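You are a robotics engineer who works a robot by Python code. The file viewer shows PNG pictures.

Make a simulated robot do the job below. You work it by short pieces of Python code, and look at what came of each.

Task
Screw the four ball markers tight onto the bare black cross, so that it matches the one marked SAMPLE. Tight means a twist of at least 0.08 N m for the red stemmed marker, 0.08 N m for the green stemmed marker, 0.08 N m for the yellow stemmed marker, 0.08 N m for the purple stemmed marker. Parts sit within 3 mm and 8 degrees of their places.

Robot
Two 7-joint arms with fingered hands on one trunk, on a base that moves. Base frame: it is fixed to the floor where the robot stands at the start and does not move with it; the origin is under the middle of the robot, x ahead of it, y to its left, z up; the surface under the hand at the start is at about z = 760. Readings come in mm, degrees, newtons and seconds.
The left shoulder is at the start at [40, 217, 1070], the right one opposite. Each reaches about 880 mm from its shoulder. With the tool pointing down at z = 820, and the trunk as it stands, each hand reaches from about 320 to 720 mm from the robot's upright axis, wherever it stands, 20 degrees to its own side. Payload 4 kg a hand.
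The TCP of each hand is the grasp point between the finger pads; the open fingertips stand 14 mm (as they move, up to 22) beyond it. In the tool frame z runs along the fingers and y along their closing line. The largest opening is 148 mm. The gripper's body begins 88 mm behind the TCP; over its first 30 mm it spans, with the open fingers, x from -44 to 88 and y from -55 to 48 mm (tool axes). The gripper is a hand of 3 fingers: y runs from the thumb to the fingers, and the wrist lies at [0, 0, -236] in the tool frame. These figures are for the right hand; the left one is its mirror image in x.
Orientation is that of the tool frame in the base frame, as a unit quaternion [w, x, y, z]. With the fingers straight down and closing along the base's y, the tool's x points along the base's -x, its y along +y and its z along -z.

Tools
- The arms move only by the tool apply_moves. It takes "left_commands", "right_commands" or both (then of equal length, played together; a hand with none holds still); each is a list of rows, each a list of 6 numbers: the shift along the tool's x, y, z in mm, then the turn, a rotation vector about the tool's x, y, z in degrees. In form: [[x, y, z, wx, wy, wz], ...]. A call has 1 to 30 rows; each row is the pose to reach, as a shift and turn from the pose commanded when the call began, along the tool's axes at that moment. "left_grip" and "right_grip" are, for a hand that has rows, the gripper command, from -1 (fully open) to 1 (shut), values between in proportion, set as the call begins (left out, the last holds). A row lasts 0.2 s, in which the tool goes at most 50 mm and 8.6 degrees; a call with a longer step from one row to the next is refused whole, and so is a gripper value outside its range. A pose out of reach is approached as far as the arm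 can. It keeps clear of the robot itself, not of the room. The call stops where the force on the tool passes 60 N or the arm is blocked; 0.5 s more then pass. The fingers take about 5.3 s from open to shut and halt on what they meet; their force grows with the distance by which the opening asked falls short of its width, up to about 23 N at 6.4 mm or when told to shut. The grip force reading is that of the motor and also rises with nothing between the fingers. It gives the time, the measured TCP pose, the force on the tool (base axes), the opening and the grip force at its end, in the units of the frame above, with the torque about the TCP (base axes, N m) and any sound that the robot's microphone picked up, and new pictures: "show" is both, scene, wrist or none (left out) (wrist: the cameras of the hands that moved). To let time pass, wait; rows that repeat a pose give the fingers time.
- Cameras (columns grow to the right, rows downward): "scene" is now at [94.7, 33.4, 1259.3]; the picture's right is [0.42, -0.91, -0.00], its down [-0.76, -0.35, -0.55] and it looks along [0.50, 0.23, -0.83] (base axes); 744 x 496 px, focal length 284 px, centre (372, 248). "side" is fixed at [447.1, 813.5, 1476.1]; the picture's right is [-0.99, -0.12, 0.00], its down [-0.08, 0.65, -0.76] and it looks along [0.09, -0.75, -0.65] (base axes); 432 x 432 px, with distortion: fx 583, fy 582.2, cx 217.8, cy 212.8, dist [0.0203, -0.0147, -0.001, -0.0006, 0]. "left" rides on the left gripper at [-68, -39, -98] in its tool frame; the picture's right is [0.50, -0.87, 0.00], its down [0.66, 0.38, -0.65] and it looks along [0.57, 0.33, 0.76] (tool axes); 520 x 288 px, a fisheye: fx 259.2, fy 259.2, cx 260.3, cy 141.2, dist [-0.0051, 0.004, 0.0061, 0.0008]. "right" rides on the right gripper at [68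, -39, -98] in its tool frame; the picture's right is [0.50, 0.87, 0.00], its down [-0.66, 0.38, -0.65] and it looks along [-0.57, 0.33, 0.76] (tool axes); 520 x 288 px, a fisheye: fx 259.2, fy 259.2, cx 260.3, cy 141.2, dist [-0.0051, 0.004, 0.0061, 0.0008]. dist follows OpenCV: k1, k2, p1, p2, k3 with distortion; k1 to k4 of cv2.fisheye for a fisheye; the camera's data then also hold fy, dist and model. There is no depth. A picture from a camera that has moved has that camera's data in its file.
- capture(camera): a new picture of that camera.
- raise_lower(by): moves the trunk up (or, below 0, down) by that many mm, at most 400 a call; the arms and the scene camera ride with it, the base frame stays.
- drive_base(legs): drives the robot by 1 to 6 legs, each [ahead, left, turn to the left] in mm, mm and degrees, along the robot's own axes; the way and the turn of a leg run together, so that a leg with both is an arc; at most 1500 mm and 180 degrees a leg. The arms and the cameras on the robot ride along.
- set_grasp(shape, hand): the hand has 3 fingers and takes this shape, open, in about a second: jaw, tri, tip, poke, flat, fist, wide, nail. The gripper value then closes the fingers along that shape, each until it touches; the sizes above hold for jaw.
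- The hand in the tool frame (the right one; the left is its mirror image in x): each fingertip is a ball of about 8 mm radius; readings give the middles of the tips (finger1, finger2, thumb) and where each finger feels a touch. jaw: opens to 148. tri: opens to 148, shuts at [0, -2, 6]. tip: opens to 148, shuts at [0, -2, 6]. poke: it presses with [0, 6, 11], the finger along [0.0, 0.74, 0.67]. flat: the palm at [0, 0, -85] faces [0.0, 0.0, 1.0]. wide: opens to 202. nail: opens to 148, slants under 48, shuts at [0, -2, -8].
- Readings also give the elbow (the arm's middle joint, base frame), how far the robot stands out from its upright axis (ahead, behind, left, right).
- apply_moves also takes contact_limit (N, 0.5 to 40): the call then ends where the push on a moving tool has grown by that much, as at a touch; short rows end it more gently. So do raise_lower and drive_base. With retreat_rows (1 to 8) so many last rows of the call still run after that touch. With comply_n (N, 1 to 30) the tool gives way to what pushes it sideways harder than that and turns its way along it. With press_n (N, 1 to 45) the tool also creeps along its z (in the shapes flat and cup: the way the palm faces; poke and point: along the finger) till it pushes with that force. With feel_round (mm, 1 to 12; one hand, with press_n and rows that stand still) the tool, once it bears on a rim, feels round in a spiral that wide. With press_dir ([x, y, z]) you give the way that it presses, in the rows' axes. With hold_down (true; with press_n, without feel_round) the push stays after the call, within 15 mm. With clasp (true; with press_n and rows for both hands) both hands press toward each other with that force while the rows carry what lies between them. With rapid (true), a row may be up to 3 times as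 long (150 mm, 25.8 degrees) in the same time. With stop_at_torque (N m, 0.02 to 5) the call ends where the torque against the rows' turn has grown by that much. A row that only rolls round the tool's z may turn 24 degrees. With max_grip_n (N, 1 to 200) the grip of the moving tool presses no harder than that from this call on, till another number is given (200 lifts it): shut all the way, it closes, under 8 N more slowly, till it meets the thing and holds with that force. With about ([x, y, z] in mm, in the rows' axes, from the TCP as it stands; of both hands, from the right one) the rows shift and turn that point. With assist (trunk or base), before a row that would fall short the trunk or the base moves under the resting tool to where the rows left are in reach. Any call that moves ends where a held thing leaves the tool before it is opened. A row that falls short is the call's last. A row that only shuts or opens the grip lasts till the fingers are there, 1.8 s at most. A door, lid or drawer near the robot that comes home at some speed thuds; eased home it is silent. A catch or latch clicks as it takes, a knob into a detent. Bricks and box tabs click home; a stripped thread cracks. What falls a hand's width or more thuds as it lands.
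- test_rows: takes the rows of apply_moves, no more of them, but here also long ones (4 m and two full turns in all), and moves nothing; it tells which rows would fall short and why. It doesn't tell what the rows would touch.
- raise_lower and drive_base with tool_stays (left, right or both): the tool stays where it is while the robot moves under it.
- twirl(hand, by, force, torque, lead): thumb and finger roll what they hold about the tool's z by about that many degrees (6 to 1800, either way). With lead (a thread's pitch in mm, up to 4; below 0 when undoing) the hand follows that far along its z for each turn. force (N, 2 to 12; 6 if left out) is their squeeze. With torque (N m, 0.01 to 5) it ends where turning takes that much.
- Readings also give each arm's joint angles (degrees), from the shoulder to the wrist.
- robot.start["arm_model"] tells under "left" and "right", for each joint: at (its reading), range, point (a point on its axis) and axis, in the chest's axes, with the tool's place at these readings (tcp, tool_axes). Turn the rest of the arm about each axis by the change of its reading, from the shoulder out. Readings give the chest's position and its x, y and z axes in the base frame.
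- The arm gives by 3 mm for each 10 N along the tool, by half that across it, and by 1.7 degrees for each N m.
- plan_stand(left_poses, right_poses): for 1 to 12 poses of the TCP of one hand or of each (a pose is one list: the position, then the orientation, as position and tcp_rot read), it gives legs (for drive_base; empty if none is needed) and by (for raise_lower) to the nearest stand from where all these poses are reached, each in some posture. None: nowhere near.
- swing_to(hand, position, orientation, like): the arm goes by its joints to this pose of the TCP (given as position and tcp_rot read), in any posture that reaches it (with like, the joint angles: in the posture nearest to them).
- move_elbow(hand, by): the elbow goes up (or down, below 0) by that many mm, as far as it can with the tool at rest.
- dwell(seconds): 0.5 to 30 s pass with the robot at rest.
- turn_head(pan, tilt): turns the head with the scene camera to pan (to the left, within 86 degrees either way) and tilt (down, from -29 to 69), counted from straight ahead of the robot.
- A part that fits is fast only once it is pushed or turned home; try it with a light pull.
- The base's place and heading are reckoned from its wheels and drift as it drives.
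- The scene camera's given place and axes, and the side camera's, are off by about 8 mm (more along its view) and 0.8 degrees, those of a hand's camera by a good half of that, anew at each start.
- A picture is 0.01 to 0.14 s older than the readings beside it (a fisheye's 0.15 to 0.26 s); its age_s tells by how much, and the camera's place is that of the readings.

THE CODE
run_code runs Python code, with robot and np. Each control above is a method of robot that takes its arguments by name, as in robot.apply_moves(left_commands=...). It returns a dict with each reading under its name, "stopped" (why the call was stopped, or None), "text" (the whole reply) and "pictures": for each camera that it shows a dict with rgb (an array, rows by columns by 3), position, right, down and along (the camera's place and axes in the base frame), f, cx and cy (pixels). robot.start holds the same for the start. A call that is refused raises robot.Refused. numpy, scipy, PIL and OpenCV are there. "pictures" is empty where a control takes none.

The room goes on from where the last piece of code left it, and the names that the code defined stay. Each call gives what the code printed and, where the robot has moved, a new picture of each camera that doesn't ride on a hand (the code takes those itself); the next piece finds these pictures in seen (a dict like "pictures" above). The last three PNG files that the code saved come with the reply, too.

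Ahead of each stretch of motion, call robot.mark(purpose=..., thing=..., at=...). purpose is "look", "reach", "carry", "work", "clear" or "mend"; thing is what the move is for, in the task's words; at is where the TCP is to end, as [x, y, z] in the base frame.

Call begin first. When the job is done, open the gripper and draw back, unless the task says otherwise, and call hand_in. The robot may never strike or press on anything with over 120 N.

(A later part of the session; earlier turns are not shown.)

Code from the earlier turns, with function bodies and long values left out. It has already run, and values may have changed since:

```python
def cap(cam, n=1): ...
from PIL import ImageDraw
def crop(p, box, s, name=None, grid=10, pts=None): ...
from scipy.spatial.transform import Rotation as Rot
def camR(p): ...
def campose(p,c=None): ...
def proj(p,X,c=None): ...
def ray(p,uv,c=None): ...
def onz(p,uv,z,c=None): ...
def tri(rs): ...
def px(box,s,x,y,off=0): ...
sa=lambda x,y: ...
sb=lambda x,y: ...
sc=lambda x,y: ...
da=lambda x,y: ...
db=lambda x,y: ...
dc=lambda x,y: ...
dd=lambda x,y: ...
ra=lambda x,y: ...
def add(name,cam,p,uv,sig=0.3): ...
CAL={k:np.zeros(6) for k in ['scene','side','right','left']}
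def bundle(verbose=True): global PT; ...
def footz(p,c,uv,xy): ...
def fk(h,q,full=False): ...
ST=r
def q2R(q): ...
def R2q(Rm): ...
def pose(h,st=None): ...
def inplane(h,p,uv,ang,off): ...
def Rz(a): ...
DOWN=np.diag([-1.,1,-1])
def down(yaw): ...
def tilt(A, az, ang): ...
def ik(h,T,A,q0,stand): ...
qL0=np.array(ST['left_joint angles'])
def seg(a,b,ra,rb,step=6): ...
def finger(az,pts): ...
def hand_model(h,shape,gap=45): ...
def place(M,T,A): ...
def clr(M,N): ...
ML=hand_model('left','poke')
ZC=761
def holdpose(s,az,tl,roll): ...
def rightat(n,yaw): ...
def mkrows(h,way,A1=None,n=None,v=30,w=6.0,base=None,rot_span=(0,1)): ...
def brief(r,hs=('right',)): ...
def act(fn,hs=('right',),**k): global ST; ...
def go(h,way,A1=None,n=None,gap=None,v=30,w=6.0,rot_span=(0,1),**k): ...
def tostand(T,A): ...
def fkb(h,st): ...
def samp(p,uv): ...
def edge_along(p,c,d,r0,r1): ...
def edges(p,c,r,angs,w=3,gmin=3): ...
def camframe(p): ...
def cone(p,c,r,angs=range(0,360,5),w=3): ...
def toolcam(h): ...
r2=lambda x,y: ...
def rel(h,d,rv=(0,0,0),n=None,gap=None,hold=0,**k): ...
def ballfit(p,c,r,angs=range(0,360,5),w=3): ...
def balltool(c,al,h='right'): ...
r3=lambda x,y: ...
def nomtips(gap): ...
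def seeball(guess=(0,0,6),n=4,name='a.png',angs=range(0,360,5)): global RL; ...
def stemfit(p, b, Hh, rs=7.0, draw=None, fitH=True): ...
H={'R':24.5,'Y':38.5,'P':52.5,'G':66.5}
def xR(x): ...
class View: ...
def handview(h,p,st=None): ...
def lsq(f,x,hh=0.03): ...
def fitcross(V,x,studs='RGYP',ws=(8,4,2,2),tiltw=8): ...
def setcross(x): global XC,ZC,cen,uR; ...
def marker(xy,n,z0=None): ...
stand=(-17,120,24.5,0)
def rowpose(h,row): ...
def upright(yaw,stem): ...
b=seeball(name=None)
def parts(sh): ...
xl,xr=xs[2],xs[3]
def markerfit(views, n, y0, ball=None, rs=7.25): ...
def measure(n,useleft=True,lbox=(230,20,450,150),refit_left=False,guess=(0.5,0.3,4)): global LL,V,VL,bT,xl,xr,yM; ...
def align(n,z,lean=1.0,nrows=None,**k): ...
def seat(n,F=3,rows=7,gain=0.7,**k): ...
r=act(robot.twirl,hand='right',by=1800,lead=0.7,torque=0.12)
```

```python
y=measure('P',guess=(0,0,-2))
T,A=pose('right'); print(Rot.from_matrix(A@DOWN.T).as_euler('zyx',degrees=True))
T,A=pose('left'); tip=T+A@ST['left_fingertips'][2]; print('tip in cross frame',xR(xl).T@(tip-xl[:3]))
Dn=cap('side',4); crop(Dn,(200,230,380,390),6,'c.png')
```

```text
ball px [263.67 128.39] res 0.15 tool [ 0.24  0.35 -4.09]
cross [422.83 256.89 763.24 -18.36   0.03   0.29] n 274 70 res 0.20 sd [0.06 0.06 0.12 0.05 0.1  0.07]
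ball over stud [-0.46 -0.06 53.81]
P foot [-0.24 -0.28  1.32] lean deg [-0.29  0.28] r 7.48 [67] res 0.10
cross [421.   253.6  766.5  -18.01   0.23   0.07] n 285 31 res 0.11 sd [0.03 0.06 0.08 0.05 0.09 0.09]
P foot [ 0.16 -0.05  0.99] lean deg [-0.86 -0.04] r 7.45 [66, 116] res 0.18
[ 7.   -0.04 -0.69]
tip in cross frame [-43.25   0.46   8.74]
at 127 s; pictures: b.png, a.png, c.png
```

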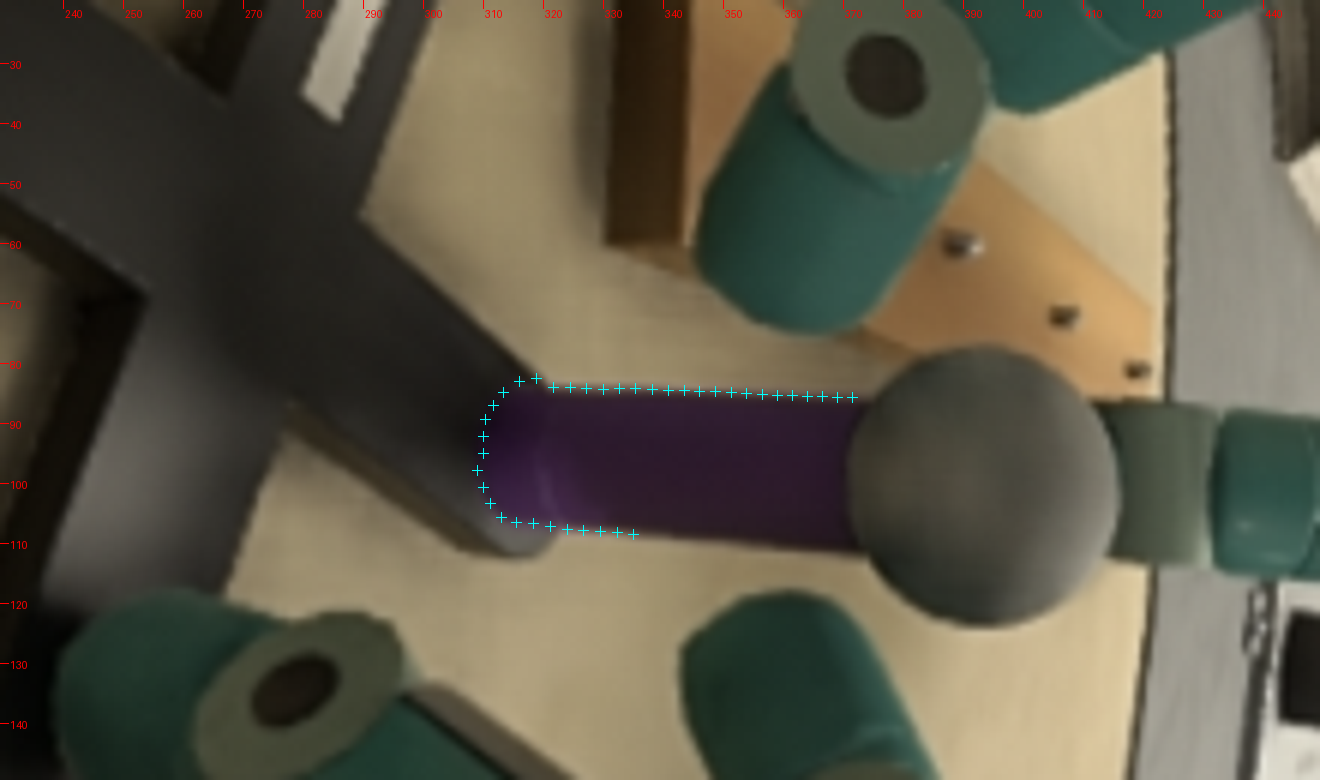

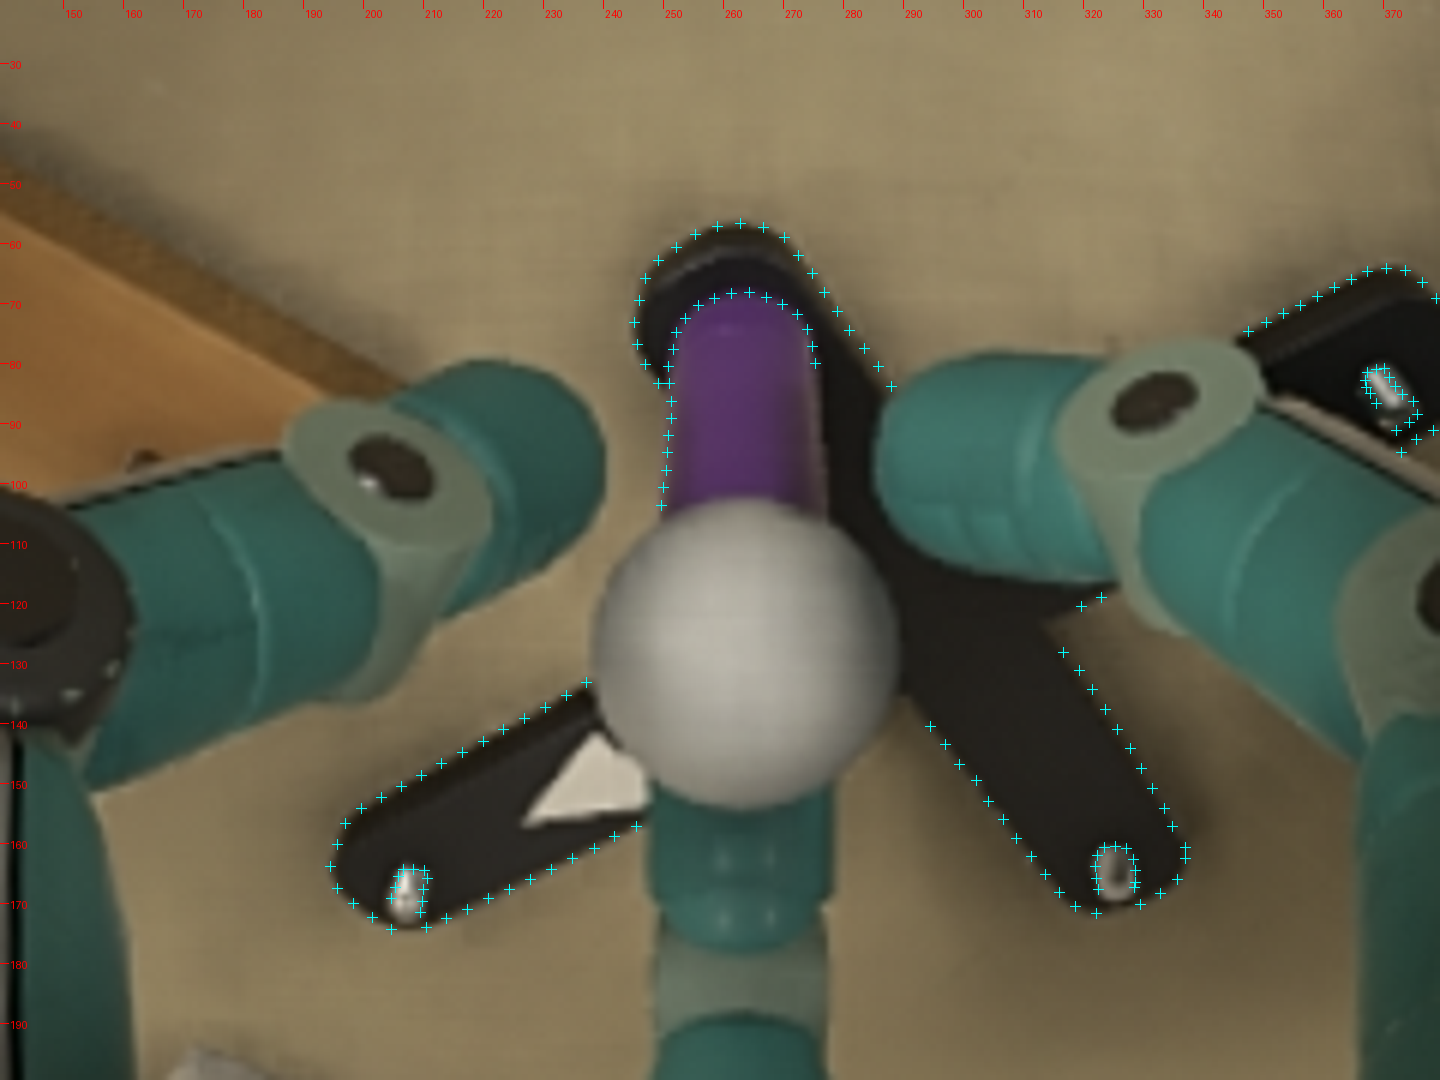

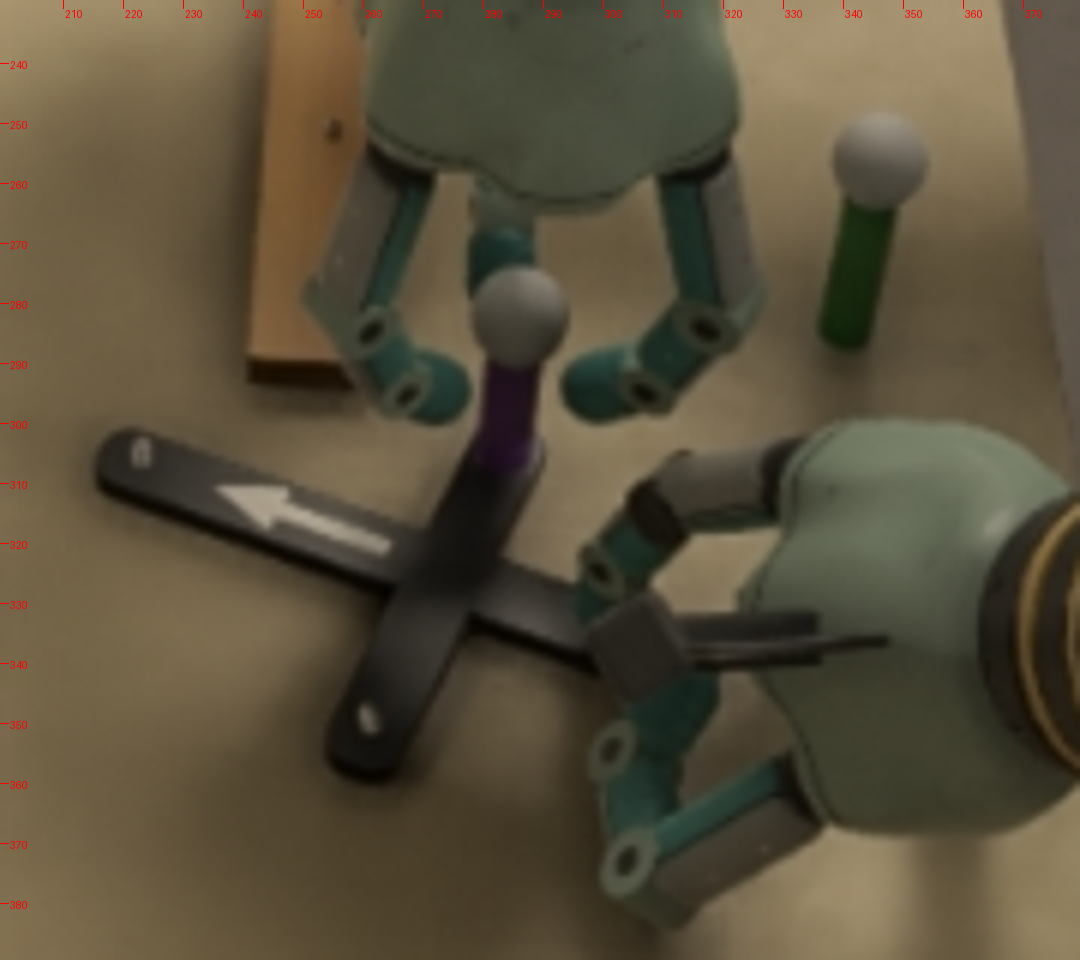

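```python
r=rel('right',bT-[0.3,0.2,5.6],(0,0,-35),n=5,gap=33)
b=seeball(name=None)
r=rel('right',np.r_[(b-[0.3,0.2,5.6])*0.8],n=1,gap=0,max_grip_n=14,hold=5)
b=seeball(name=None)
def yaw(): T,A=pose('right'); return Rot.from_matrix(A@DOWN.T).as_euler('zyx',degrees=True)[0]
print('yaw',yaw(),ST['left_wrist_force'])
r=act(robot.apply_moves,right_commands=[[0,0,0,0,0,1.5*(i+1)] for i in range(16)],stop_at_torque=0.12)
print('yaw',yaw(),ST['left_wrist_force'],ST['left_ft_torque'])
y=measure('P')
```

```text
Traceback (most recent call last):
  File "code34", line 2, in <module>
    r=rel('right',bT-[0.3,0.2,5.6],(0,0,-35),n=5,gap=33)
  File "code14", line 7, in rel
    return act(robot.apply_moves,(h,),**k)
  File "code11", line 20, in act
    r=fn(**k); ST=r; brief(r,hs); return r
Refused: row 3 steps farther than a row can; nothing moved
at 127 s; pictures: scene, side
```

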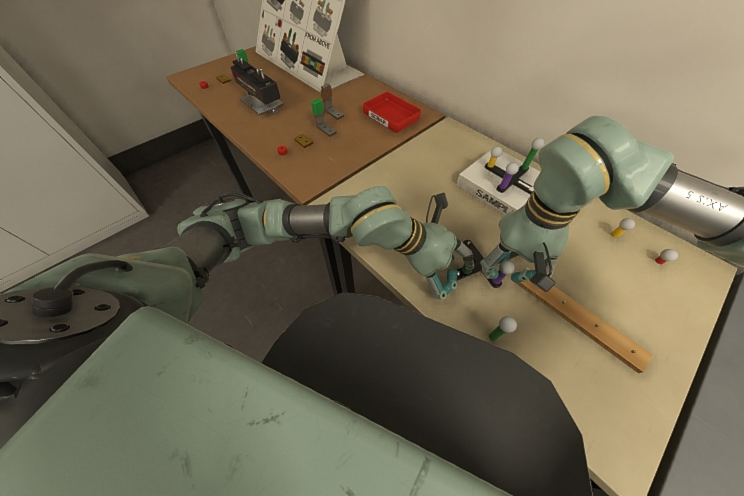

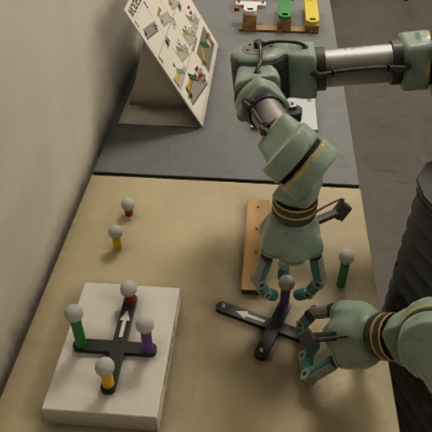

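```python
r=rel('right',bT-[0.3,0.2,5.6],(0,0,-35),n=6,gap=33)
b=seeball(name=None)
assert np.linalg.norm(b-[0.3,0.2,5.6])<4
r=rel('right',np.r_[(b-[0.3,0.2,5.6])*0.8],n=1,gap=0,max_grip_n=14,hold=5)
b=seeball(name=None)
def yaw(): T,A=pose('right'); return Rot.from_matrix(A@DOWN.T).as_euler('zyx',degrees=True)[0]
print('yaw',yaw(),ST['left_wrist_force'])
r=act(robot.apply_moves,right_commands=[[0,0,0,0,0,1.5*(i+1)] for i in range(16)],stop_at_torque=0.12)
print('yaw',yaw(),ST['left_wrist_force'],ST['left_ft_torque'])
y=measure('P')
```

```text
t 128.4 stopped None
  right [409.8 217.4 823.9] z [  0.48  -0.92 -57.29] F [-0.9, -0.6, 0.5] M [-0.01, -0.01, 0.03] gap 32.0 gf 0.1 
   tips [[20.8, 11.1, 6.8], [-20.8, 12.5, 6.7], [0.1, -23.7, 5.7]] q [87.0, 27.5, -87.9, 113.4, -129.7, 113.3, 121.0]
  extra {'left_still pressing with': 8, 'left_touch': [None, None, [-0.4, 2.4, 14.1]], "right joints allow a turn about the tool's z of": [80.0, -300.0]}
ball px [264.3 117. ] res 0.14 tool [0.39 0.75 5.43]
t 130.5 stopped None
  right [409.5 216.2 823.3] z [  0.48  -0.92 -57.29] F [0.5, -1.9, 0.7] M [-0.04, 0.01, -0.01] gap 18.2 gf 9.8 
   tips [[16.2, 9.4, 5.5], [-14.3, 8.4, 4.9], [0.7, -17.3, 5.5]] q [86.9, 27.4, -87.9, 113.3, -129.7, 113.3, 121.0]
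  extra {'left_mean force': [0.21, -0.38, 8.58], 'left_still pressing with': 8, 'left_touch': [None, None, [1.3, 1.3, 13.6]], 'right_mean force': [0.63, -1.55, -0.15], 'right_touch': [[11.5, 7.6, 5.3], [-10.4, 5.9, 4.8], [0.0, -12.0, 4.8]], "right joints allow a turn about the tool's z of": [80.0, -300.0]}
ball px [265.35 118.4 ] res 0.15 tool [0.34 1.4  4.71]
yaw 41.93959248704244 [-0.1, -0.6, 9.2]
t 133.3 stopped stopped in row 8 (right hand): the torque grew by the amount asked; the commanded pose is now the measured one
  right [409.  216.3 822.8] z [  0.15  -0.91 -57.29] F [0.0, -0.6, -0.8] M [0.0, 0.02, 0.14] gap 18.9 gf 13.9 
   tips [[17.0, 9.1, 5.9], [-13.3, 9.4, 4.9], [-0.2, -15.5, 6.6]] q [85.8, 27.3, -86.5, 113.1, -130.9, 115.1, 129.2]
  extra {'left_still pressing with': 8, 'left_touch': [None, None, [0.8, 2.3, 13.5]], 'right_touch': [[12.7, 5.5, 5.0], [-8.4, 6.6, 3.7], [0.6, -11.0, 6.1]], "right joints allow a turn about the tool's z of": [70.0, -310.0], 'stopped in row 8 (right hand)': 'the torque grew by the amount asked; the commanded pose is now the measured one'}
yaw 32.629212880261484 [-0.1, 1.2, 8.3] [-0.03, -0.03, -0.04]
ball px [266.76 117.81] res 0.17 tool [1.14 1.75 4.51]
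cross [421.43 256.81 764.38 -19.43  -0.02  -0.06] n 104 11 res 0.19 sd [0.08 0.16 0.27 0.07 0.12 0.12]
ball over stud [-0.24 -0.2  53.89]
P foot [-0.07 -0.12  1.4 ] lean deg [-0.28 -0.09] r 7.62 [74] res 0.09
cross [419.69 254.08 765.53 -19.22   0.23   0.16] n 276 29 res 0.11 sd [0.04 0.07 0.09 0.05 0.08 0.1 ]
P foot [ 0.1  -0.14  0.84] lean deg [-0.34 -0.06] r 7.35 [72, 140] res 0.12
at 133 s; pictures: scene, side, b.png, a.png
```

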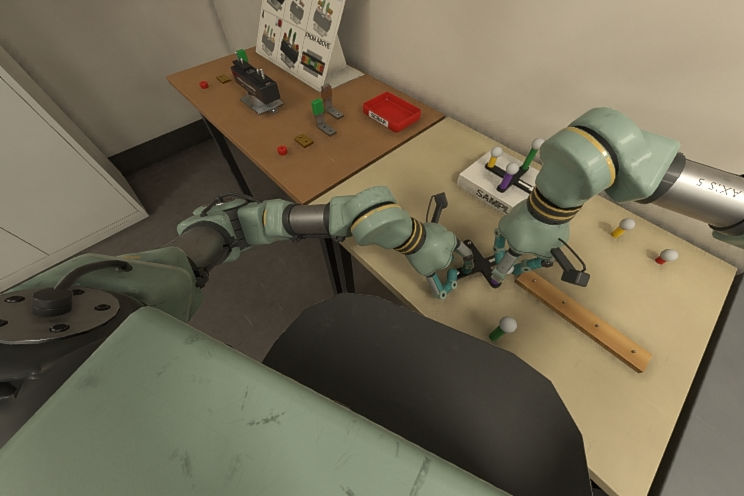

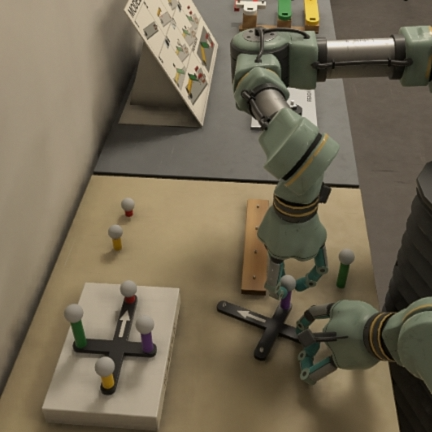

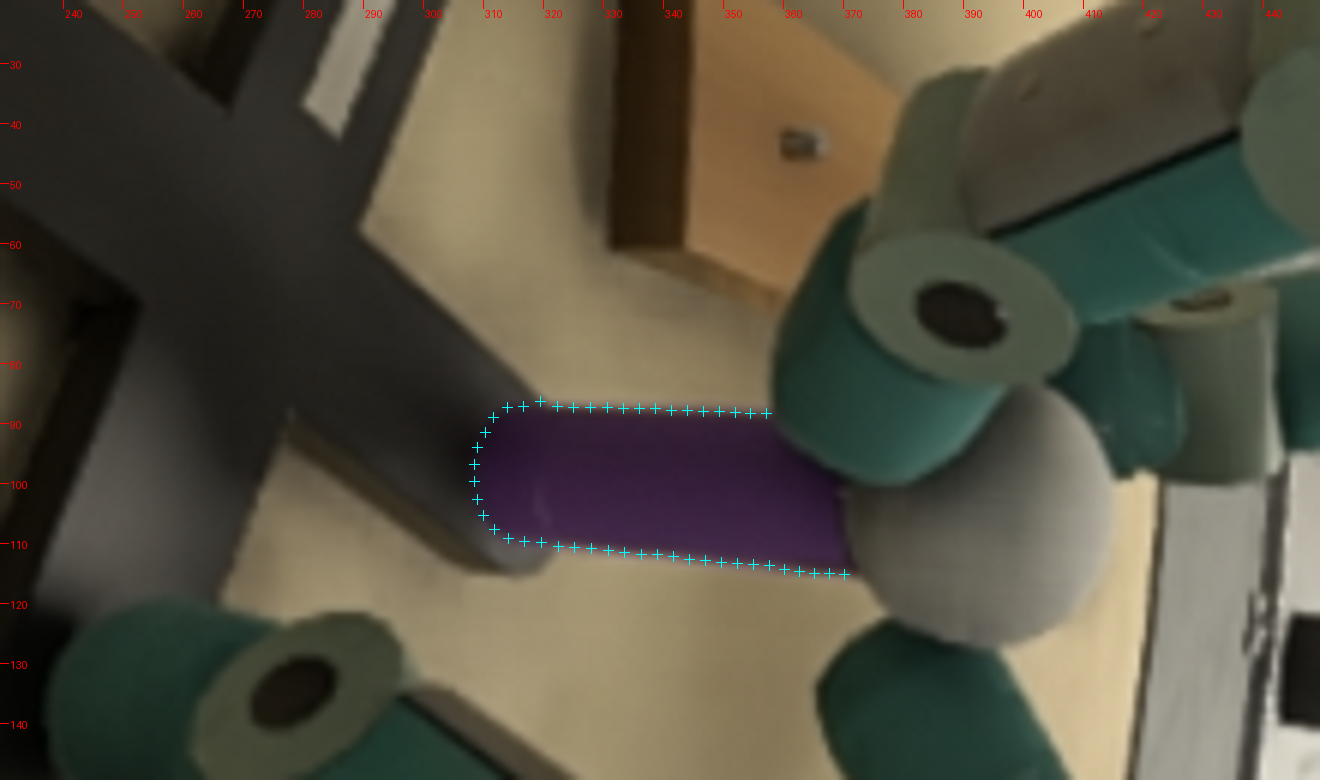

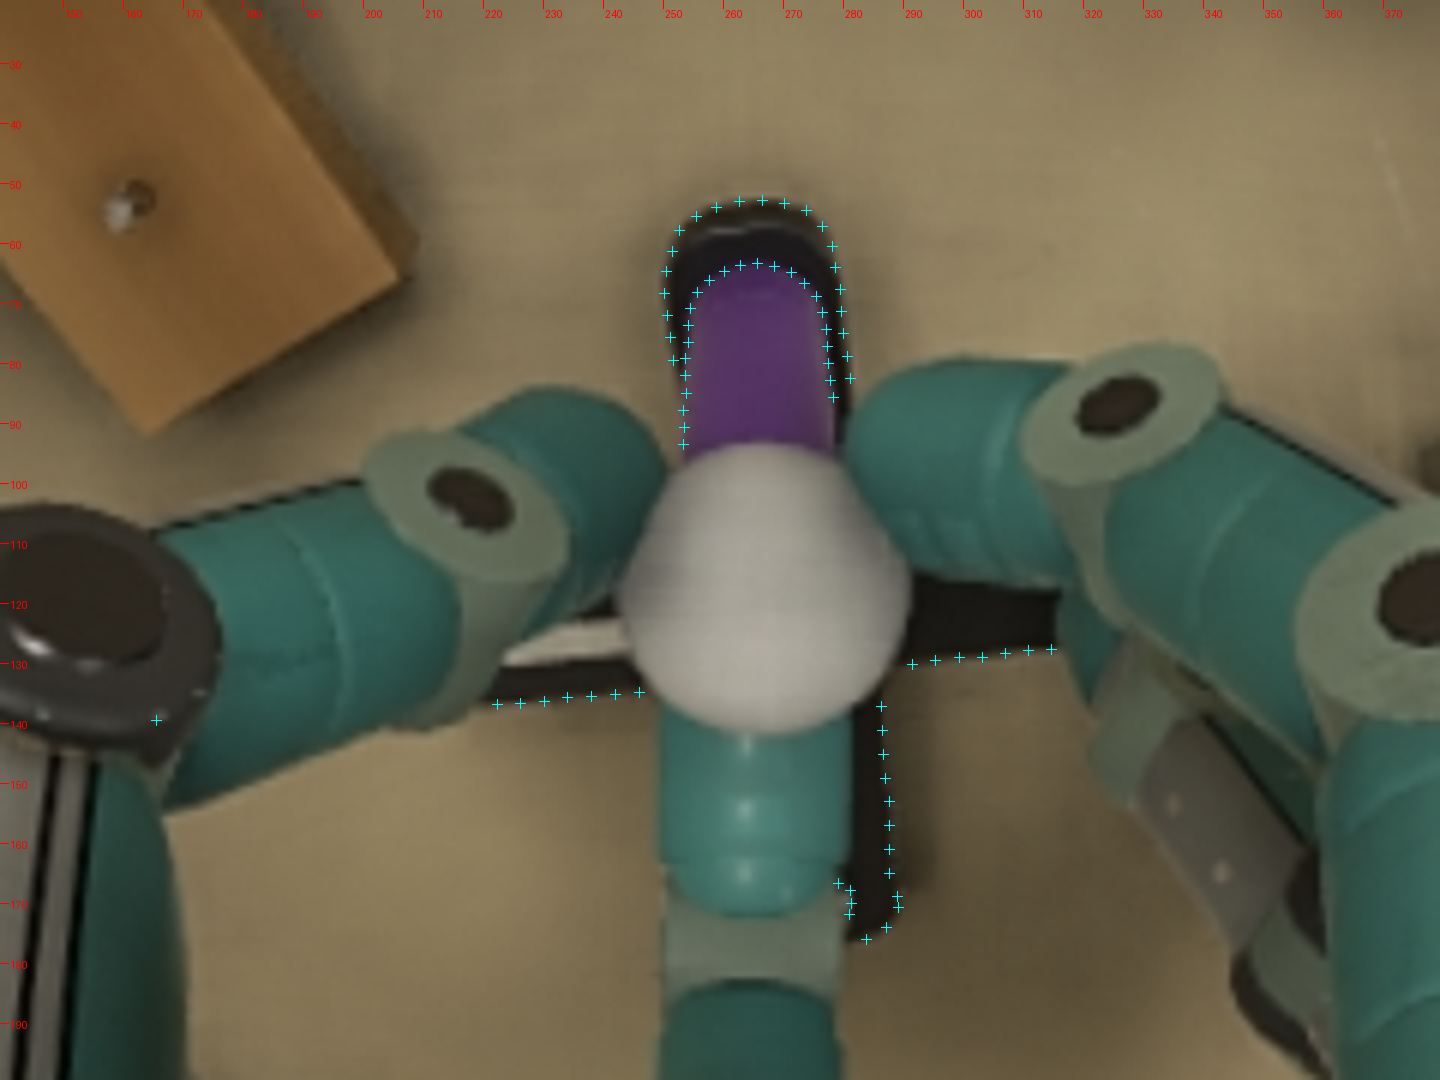

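```python
r=act(robot.dwell,seconds=0.5)
setcross(xr)
def leftworld():
    T,A=pose('left'); return place(ML,T+(xr[:3]-xl[:3]),A)
LW=leftworld()
MR=hand_model('right','tip',33)
def rightat(n,yaw,dzs=(0,8)): return np.vstack([place(MR,np.r_[PT['s'+n][:2],ZC+H[n]+6+dz],down(yaw)) for dz in dzs])
for n in 'GRP': print(n,[(y,round(clr(LW,rightat(n,y)))) for y in range(0,290,15)])
M=rightat('G',90); d=(np.linalg.norm(LW[:,None,:3]-M[None,:,:3],axis=2)-LW[:,None,3]-M[None,:,3]); i,j=np.unravel_index(d.argmin(),d.shape); print(ML[i],MR[j%len(MR)])
Dn=cap('side',4); Sn=cap('scene',4)
def drawmodel(p,c,box,s,name,Ms):
    im=crop(p,box,s,None); d=ImageDraw.Draw(im); t=campose(p,c)[1]
    for M in Ms:
        for x in M[::3]:
            u,v=proj(p,x[:3],c); rr=p['f']*x[3]/((x[:3]-t)@campose(p,c)[0][:,2])*s; X=(u-box[0]+.5)*s; Y=(v-box[1]+.5)*s
            d.ellipse([X-rr,Y-rr,X+rr,Y+rr],outline=(255,80,80))
    im.save(name)
drawmodel(Dn,CAL['side'],(220,180,432,400),5,'a.png',[LW-[0,0,6,0],place(hand_model('right','tip',20),*pose('right'))-[0,0,6,0]])
crop(Sn,(390,160,600,320),6,'b.png')
```

```text
t 133.8 stopped None
  right [409.  216.1 822.8] z [  0.15  -0.91 -57.29] F [-1.0, -1.2, 0.8] M [-0.04, 0.02, 0.13] gap 18.6 gf 14.0 
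   tips [[17.0, 9.1, 5.9], [-13.3, 9.4, 4.9], [-0.2, -15.5, 6.6]] q [85.8, 27.3, -86.5, 113.0, -130.9, 115.1, 129.1]
  extra {'left_mean force': [-1.21, 1.07, 8.83], 'left_still pressing with': 8, 'left_touch': [None, None, [0.8, 1.8, 15.1]], 'right_mean force': [-0.51, -0.56, -0.15], 'right_touch': [[12.8, 5.8, 5.3], [-8.7, 7.8, 3.7], [1.4, -10.9, 5.0]]}
G [(0, 5), (15, 14), (30, 25), (45, 22), (60, 22), (75, 12), (90, 4), (105, 1), (120, 5), (135, 14), (150, 25), (165, 22), (180, 22), (195, 12), (210, 4), (225, 1), (240, 5), (255, 14), (270, 17), (285, 15)]
R [(0, 74), (15, 73), (30, 77), (45, 84), (60, 92), (75, 96), (90, 87), (105, 79), (120, 74), (135, 73), (150, 77), (165, 84), (180, 92), (195, 96), (210, 87), (225, 79), (240, 74), (255, 67), (270, 55), (285, 52)]
P [(0, 25), (15, 33), (30, 39), (45, 32), (60, 25), (75, 19), (90, 16), (105, 19), (120, 25), (135, 33), (150, 39), (165, 32), (180, 25), (195, 19), (210, 16), (225, 19), (240, 25), (255, 33), (270, 29), (285, 28)]
[ -72.  -41. -106.   22.] [-38.76  22.38 -39.    10.  ]
at 134 s; pictures: scene, side, a.png, b.png
```

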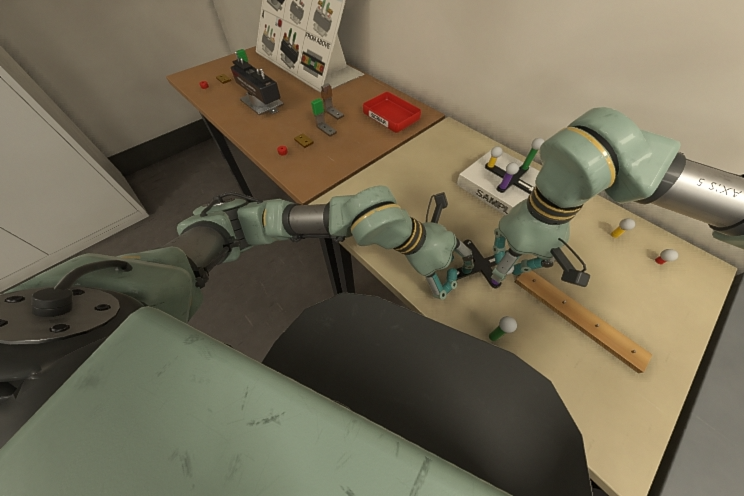

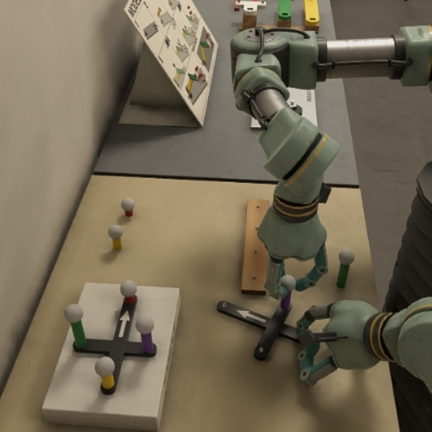

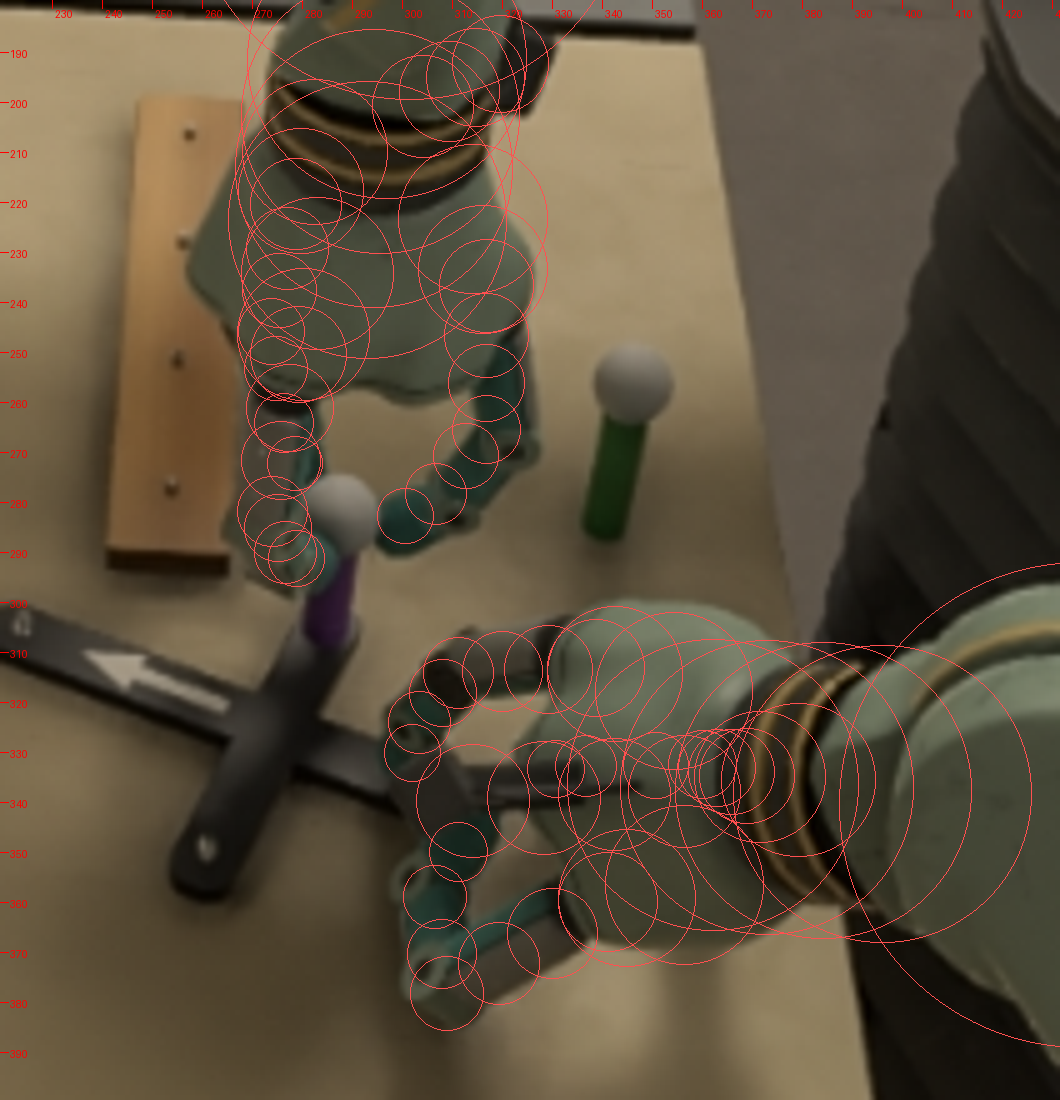

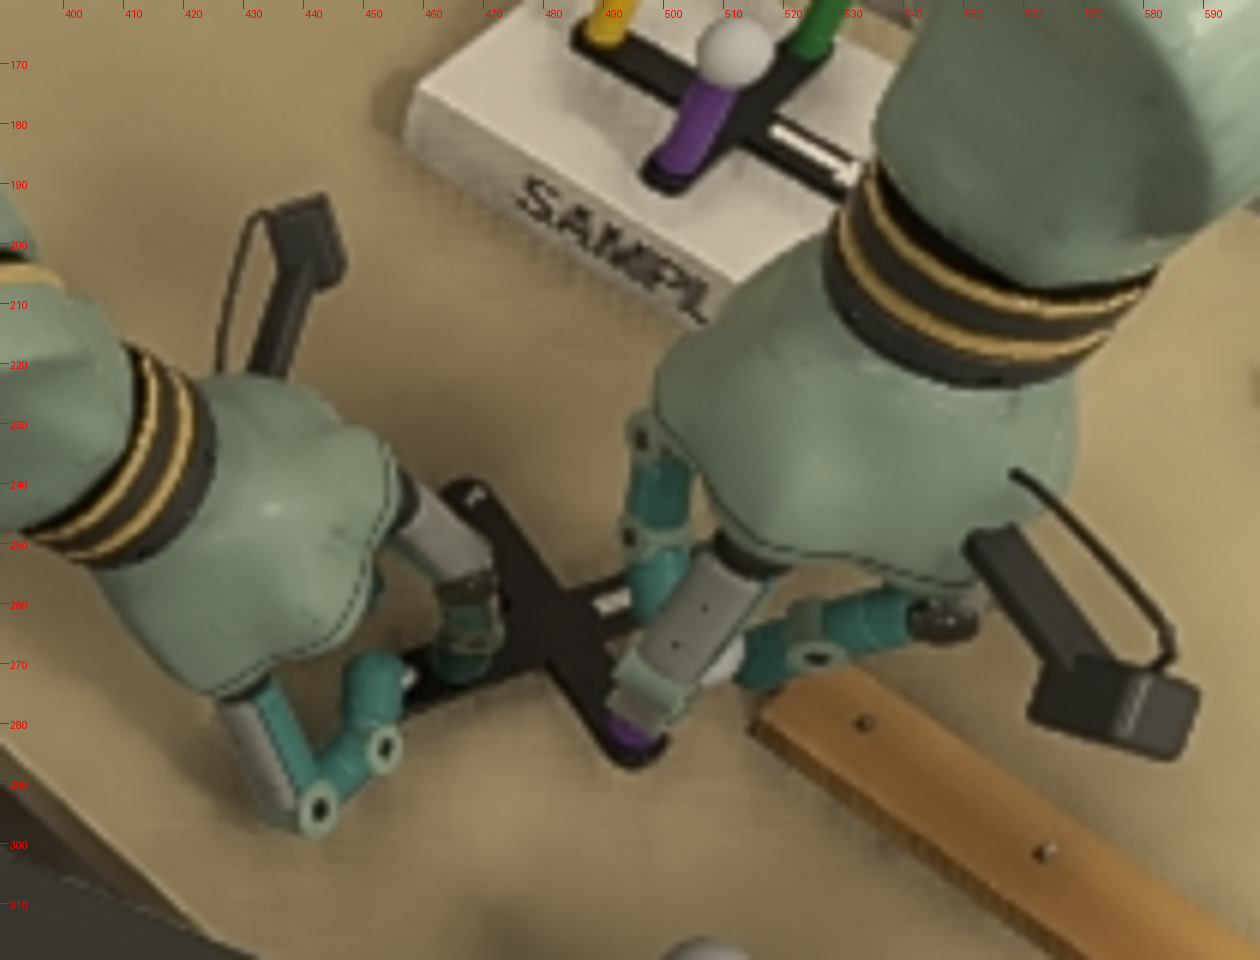

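```python
def hand_model(h,shape,gap=45):
    o=[]
    for az in (270,30,150):
        if shape=='poke': pts=[(36,-97),(35,-37),(17,-9),(0,6)] if az==270 else [(36,-97),(68,-43),(39,-24),(18,-32)]
        else: r=gap/2+8; pts=[(37,-97),(38+r*.48,-37),(18+r*.78,-9),(r,6)]
        o.append(finger(az,pts))
    s=1 if h=='right' else -1
    o+=[seg([0,0,-120],[0,0,-190],40,36),np.array([[0,0,-236,58],[0,-38,-112,20]]),seg([s*72,-41,-104],[s*74,-43,-108],21,21),seg([s*70,-40,-115],[s*25,-15,-140],12,12)]
    return np.vstack(o)
ML=hand_model('left','poke'); MR=hand_model('right','tip',33); far=np.linalg.norm(ML[:,:3]-[0,0,6],axis=1)>25
MRs=MR[np.hypot(MR[:,0],MR[:,1])<55]
def sweepclr(M,n,dzs=(-3,4)):
    rr=np.linalg.norm(M[:,:2]-PT['s'+n][:2],axis=1); o=1e9
    for dz in dzs:
        z=ZC+H[n]+6+dz-MRs[:,2]; o=min(o,(np.hypot(rr[:,None]-np.hypot(MRs[:,0],MRs[:,1])[None],M[:,2,None]-z[None])-M[:,3,None]-MRs[None,:,3]).min())
    return o
T0,A0=pose('left'); off=xr[:3]-xl[:3]; tipw=T0+A0@[0,0,6]+off
print('now',sweepclr(place(ML,T0+off,A0),'G'),sweepclr(place(ML,T0+off,A0),'P'))
res=[]
for wx in range(-30,31,5):
  for wy in range(-30,31,5):
    for wz in range(-10,31,5):
        A=Rot.from_rotvec([wx,wy,wz],degrees=True).as_matrix()@A0; M=place(ML,tipw-A@[0,0,6],A)
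        zc=(M[far,2]-M[far,3]).min()-ZC; c=sweepclr(M,'G')
        if c>9 and zc>0: res.append((round(np.linalg.norm([wx,wy,wz])),(wx,wy,wz),round(c),round(zc)))
res.sort(); qL=np.array(ST['left_joint angles'])
for x in res[:30]:
    A=Rot.from_rotvec(x[1],degrees=True).as_matrix()@A0; T=tipw-off-A@[0,0,6]
    q,e,m,pts=ik('left',T,A,qL,stand); print(x,round(e),round(m),robot.test_rows(left_commands=mkrows('left',[T],A,n=5))['text'].split('\n')[0][:90])
```

```text
now -4.78552040429582 9.212600919318772
(15, (0, 0, 15), 12, 5) 28 0 left hand would fall short: row 4, 5 (row 4: joint 5 at its end (1 is at the shoulder); sh
(17, (-5, 5, 15), 12, 1) 6 0 every row is in reach
(20, (0, 0, 20), 17, 5) 42 0 left hand would fall short: row 3, 4, 5 (row 3: joint 5 at its end (1 is at the shoulder);
(21, (-5, 5, 20), 15, 1) 21 0 left hand would fall short: row 4, 5 (row 4: joint 5 at its end (1 is at the shoulder); sh
(21, (0, 5, 20), 11, 7) 23 0 left hand would fall short: row 3, 4, 5 (row 3: joint 5 at its end (1 is at the shoulder);
(21, (5, 0, 20), 12, 4) 44 0 left hand would fall short: row 3, 4, 5 (row 3: joint 5 at its end (1 is at the shoulder);
(23, (-5, 10, 20), 11, 3) 3 0 every row is in reach
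(25, (0, 0, 25), 20, 5) 54 0 left hand would fall short: row 3, 4, 5 (row 3: joint 5 at its end (1 is at the shoulder);
(25, (0, 5, 25), 16, 7) 34 0 left hand would fall short: row 3, 4, 5 (row 3: joint 5 at its end (1 is at the shoulder);
(25, (5, 0, 25), 17, 4) 51 0 left hand would fall short: row 3, 4, 5 (row 3: joint 5 at its end (1 is at the shoulder);
(26, (-5, 5, 25), 15, 1) 34 0 left hand would fall short: row 3, 4, 5 (row 3: joint 5 at its end (1 is at the shoulder);
(26, (5, 5, 25), 10, 8) 30 0 left hand would fall short: row 3, 4, 5 (row 3: joint 5 at its end (1 is at the shoulder);
(27, (-5, 10, 25), 11, 3) 15 0 left hand would fall short: row 4, 5 (row 4: joint 5 at its end (1 is at the shoulder); sh
(27, (0, 10, 25), 10, 8) 13 0 left hand would fall short: row 3, 4, 5 (row 3: joint 5 at its end (1 is at the shoulder);
(27, (10, 0, 25), 13, 2) 44 0 left hand would fall short: row 2, 3, 4, 5 (row 2: joint 5 at its end (1 is at the shoulde
(30, (0, 0, 30), 21, 5) 62 0 left hand would fall short: row 2, 3, 4, 5 (row 2: joint 5 at its end (1 is at the shoulde
(30, (0, 5, 30), 16, 7) 40 0 left hand would fall short: row 2, 3, 4, 5 (row 2: joint 5 at its end (1 is at the shoulde
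(30, (5, 0, 30), 22, 4) 53 0 left hand would fall short: row 2, 3, 4, 5 (row 2: joint 5 at its end (1 is at the shoulde
(31, (-5, 5, 30), 16, 2) 45 0 left hand would fall short: row 3, 4, 5 (row 3: joint 5 at its end (1 is at the shoulder);
(31, (5, 5, 30), 15, 8) 32 0 left hand would fall short: row 2, 3, 4, 5 (row 2: joint 5 at its end (1 is at the shoulde
(32, (-5, 10, 30), 12, 4) 24 0 left hand would fall short: row 3, 4, 5 (row 3: joint 5 at its end (1 is at the shoulder);
(32, (0, 10, 30), 12, 8) 19 0 left hand would fall short: row 3, 4, 5 (row 3: joint 5 at its end (1 is at the shoulder);
(32, (10, 0, 30), 18, 1) 41 0 left hand would fall short: row 2, 3, 4, 5 (row 2: joint 5 at its end (1 is at the shoulde
(32, (10, 5, 30), 10, 7) 22 0 left hand would fall short: row 2, 3, 4, 5 (row 2: joint 5 at its end (1 is at the shoulde
at 134 s; pictures: scene, side
```

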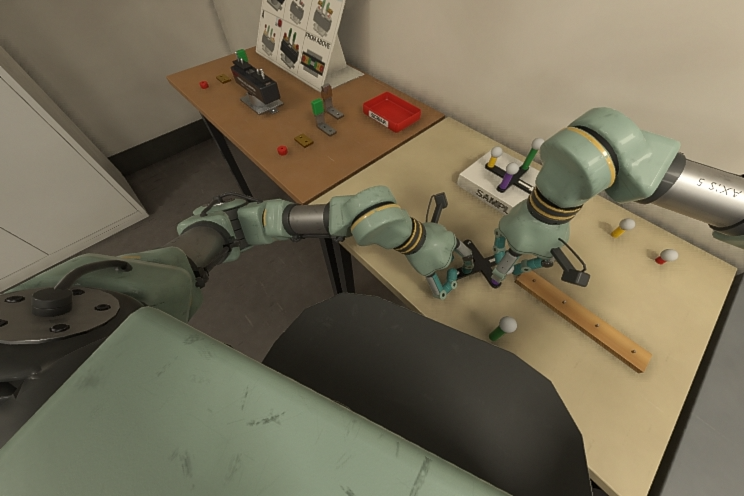

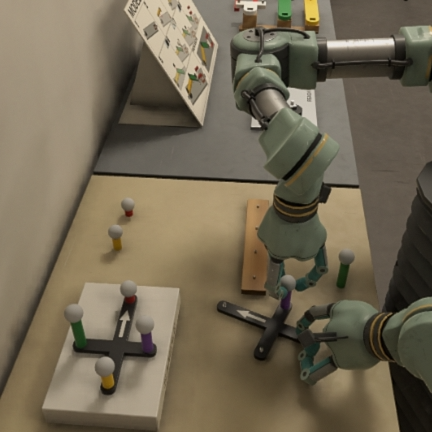

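```python
mk=np.vstack([marker(PT['s'+n],n) for n in 'PGR']+[marker(PT['S'+n],n,797) for n in 'PGRY'])
print('markers vs sweep at Y',sweepclr(np.vstack([marker(PT['s'+n],n) for n in 'G']),'Y'),sweepclr(marker(PT['sP'],'P'),'Y'))
res2=[]
for s in (20,30,40,50,58):
 for az in (15,30,45,60,75,90):
  for tl in (10,15,20,25,30,35):
    for roll in range(-180,180,10):
        T,A=holdpose(s,az,tl,roll); M=place(ML,T,A)
        zc=(M[far,2]-M[far,3]).min()-ZC
        c1=clr(M,mk)
        if c1<5: continue
        c=[sweepclr(M,'Y'),c1]
        res2.append((round(min(c[0],c[1]+3,zc+8),1),s,az,tl,roll,np.round(c),round(zc)))
res2.sort(key=lambda x:-x[0]); k=0
for x in res2[:120]:
    T,A=holdpose(*x[1:5]); q,e,m,pts=ik('left',T,A,qL0,stand)
    if m>6: print(x,round(e),round(m),np.round(q)); k+=1
    if k>15: break
```

```text
markers vs sweep at Y 9.57991440384621 10.148564886021463
(np.float64(6.8), 58, 75, 10, -80, array([7., 6.]), 20) 0 7 [  91.   -1. -104.   71. -100.   85. -165.]
at 134 s; pictures: none, as the robot has not moved
```

```python
MT=hand_model('left','tip',0)
def search(mounted,n,M0,ss,azs,tls,top=8,step=15):
    mk=np.vstack([marker(PT['s'+k],k) for k in mounted]+[marker(PT['S'+k],k,797) for k in 'PR'])
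    fr=np.linalg.norm(M0[:,:3]-[0,0,6],axis=1)>25; out=[]
    for s in ss:
     for az in azs:
      for tl in tls:
        for roll in range(-180,180,step):
            T,A=holdpose(s,az,tl,roll); M=place(M0,T,A)
            zc=(M[fr,2]-M[fr,3]).min()-ZC
            ov=M[M[:,0]+M[:,3]>570]
            if len(ov): zc=min(zc,(ov[:,2]-ov[:,3]).min()-800)
            if zc<0: continue
            c1=clr(M,mk)
            if c1<4: continue
            c=[sweepclr(M,n),c1]; out.append((round(min(c[0],c[1]+2,zc+8),1),s,az,tl,roll,np.round(c),round(zc)))
    out.sort(key=lambda x:-x[0]); k=0
    for x in out[:100]:
        T,A=holdpose(*x[1:5]); q,e,m,pts=ik('left',T,A,qL0,stand)
        if m>8: print('  ',x,round(m),np.round(q)); k+=1
        if k>=top: break
print('Y last, tip'); search('PGR','Y',MT,(30,40,50),(30,45,60,75),(10,20,30),4)
print('Y third, poke'); search('PG','Y',ML,(50,60,68),(30,45,60,75,90),(10,20,30,40))
print('R last, poke'); search('PGY','R',ML,(-30,-15,0,15),(90,105,120,135),(10,20,30,40,48))
print('G second, poke'); search('P','G',ML,(-44,),(120,130,140,145),(30,35,40,48))
print('G last, poke'); search('PYR','G',ML,(-36,-28),(110,120,130,140,145),(25,30,35,40,48))
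```

```text
Y last, tip
   (np.float64(10.6), 50, 45, 20, 45, array([15.,  9.]), 5) 19 [  84.   -4.  -93.   55. -108.  107.  -90.]
   (np.float64(10.6), 50, 45, 20, 165, array([15.,  9.]), 5) 19 [  83.   -4.  -91.   55. -110.  108.   30.]
   (np.float64(10.0), 50, 30, 20, -180, array([18.,  8.]), 5) 14 [  84.   -9.  -95.   48. -111.  114.   24.]
   (np.float64(10.0), 50, 30, 20, 60, array([18.,  8.]), 5) 14 [  85.   -9.  -96.   48. -110.  113.  -95.]
Y third, poke
   (np.float64(30.7), 68, 30, 10, 0, array([43., 32.]), 23) 15 [  88.   -8. -100.   56. -109.  102. -143.]
   (np.float64(30.5), 68, 30, 10, -15, array([36., 30.]), 23) 14 [  89.   -9. -102.   56. -105.  100. -158.]
   (np.float64(30.5), 68, 45, 10, -15, array([38., 31.]), 23) 17 [  88.   -6.  -98.   60. -108.   99. -141.]
   (np.float64(30.2), 68, 45, 10, -30, array([32., 29.]), 22) 17 [  89.   -6. -101.   60. -104.   97. -155.]
   (np.float64(29.4), 68, 60, 10, -30, array([29., 29.]), 22) 19 [  87.   -4.  -97.   64. -108.   96. -138.]
   (np.float64(28.5), 60, 30, 20, 0, array([41., 33.]), 21) 11 [  86.  -12. -101.   42. -104.  111. -158.]
   (np.float64(28.5), 68, 30, 20, 0, array([49., 41.]), 21) 8 [  86.  -15. -101.   36. -104.  113. -162.]
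   (np.float64(27.2), 68, 60, 10, -45, array([27., 28.]), 22) 19 [  89.   -4. -100.   64. -104.   94. -152.]
R last, poke
   (np.float64(10.3), -15, 120, 20, 45, array([11.,  8.]), 14) 37 [  79.   20.  -89.  107. -125.   84.   23.]
   (np.float64(9.7), -15, 135, 20, 30, array([12.,  8.]), 16) 33 [  82.   19.  -94.  111. -130.   81.   31.]
   (np.float64(8.9), 0, 135, 40, 15, array([14.,  7.]), 4) 27 [  85.   27. -106.  117. -137.   47.   38.]
   (np.float64(8.2), -15, 105, 20, 60, array([8., 8.]), 14) 42 [  78.   19.  -86.  102. -120.   87.   17.]
   (np.float64(8.2), -15, 135, 20, 45, array([16.,  6.]), 14) 32 [  80.   19.  -91.  111. -132.   84.   44.]
   (np.float64(7.6), -15, 135, 10, 45, array([8., 7.]), 22) 36 [  84.   13.  -93.  104. -128.   92.   39.]
   (np.float64(7.3), -15, 135, 30, 45, array([24.,  5.]), 6) 28 [  76.   25.  -90.  116. -136.   74.   49.]
   (np.float64(6.9), -15, 120, 10, 60, array([7., 7.]), 21) 36 [  83.   13.  -91.  102. -126.   94.   36.]
G second, poke
   (np.float64(13.4), -44, 145, 35, -150, array([14., 19.]), 5) 14 [  83.   29. -103.  127. -150.   66. -117.]
   (np.float64(13.2), -44, 130, 40, -135, array([13., 27.]), 5) 21 [  79.   34. -100.  123. -134.   51. -125.]
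   (np.float64(13.2), -44, 140, 40, -135, array([14., 25.]), 5) 15 [  74.   33.  -95.  127. -149.   63. -113.]
   (np.float64(13.2), -44, 145, 40, -135, array([13., 24.]), 5) 8 [  74.   32.  -95.  129. -156.   69. -107.]
   (np.float64(12.3), -44, 130, 40, 105, array([13., 27.]), 4) 21 [  62.   34.  -78.  123. -138.   70.   98.]
   (np.float64(12.3), -44, 140, 40, 105, array([14., 25.]), 4) 14 [  68.   33.  -87.  127. -150.   69.  119.]
   (np.float64(12.2), -44, 140, 35, 90, array([13., 21.]), 4) 17 [  69.   31.  -86.  126. -147.   76.  101.]
   (np.float64(12.2), -44, 145, 35, 90, array([17., 19.]), 4) 12 [  71.   30.  -88.  127. -152.   78.  109.]
G last, poke
at 134 s; pictures: none, as the robot has not moved
```

```python
def ballworld(n): return np.r_[PT['b'+n][:2]+[1.5,1],757.5+H[n]]
def leave_to(way,A1,gap=46,pre=3,n=None,rot_span=(0.15,1),v=35):
    rows=[[0]*6]*pre+mkrows('right',way,A1,n=n,v=v,rot_span=rot_span)
    t=robot.test_rows(right_commands=rows)['text']; print(len(rows),t.split('\n')[0]); assert t.startswith('every')
    return act(robot.apply_moves,right_commands=rows,right_grip=1-gap/74)
T,A=pose('right'); B=ballworld('R')
robot.mark(purpose='reach',thing='red stemmed marker',at=(B+[0,0,6]).round().tolist())
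r=leave_to([T+[0,0,32],T+[40,-30,62],B+[-35,20,85],B+[0,0,42]],down(40))
T,A=pose('right'); b=seeball(A.T@(B-T)); print(ST['left_wrist_force'],ST['chest position'])
```

```text
19 every row is in reach
t 139.1 stopped None
  right [704.6  16.7 823.4] z [ -0.07  -0.15 -57.3 ] F [1.0, -0.6, 0.3] M [0.0, 0.0, 0.03] gap 45.5 gf 0.1 
   tips [[27.0, 14.7, 5.6], [-26.4, 15.4, 6.8], [0.3, -32.1, 6.3]] q [91.4, 40.4, -95.5, 54.9, -119.7, 104.9, 55.9]
  extra {'left_still pressing with': 8, 'left_touch': [None, None, [0.7, 2.0, 13.1]], "right joints allow a turn about the tool's z of": [120.0, -230.0]}
ball px [268.59  89.85] res 0.06 tool [-2.9   6.51 43.51]
[-1.3, 1.3, 9.2] [-15.9, 119.4, 1068.8]
at 139 s; pictures: scene, side, a.png
```

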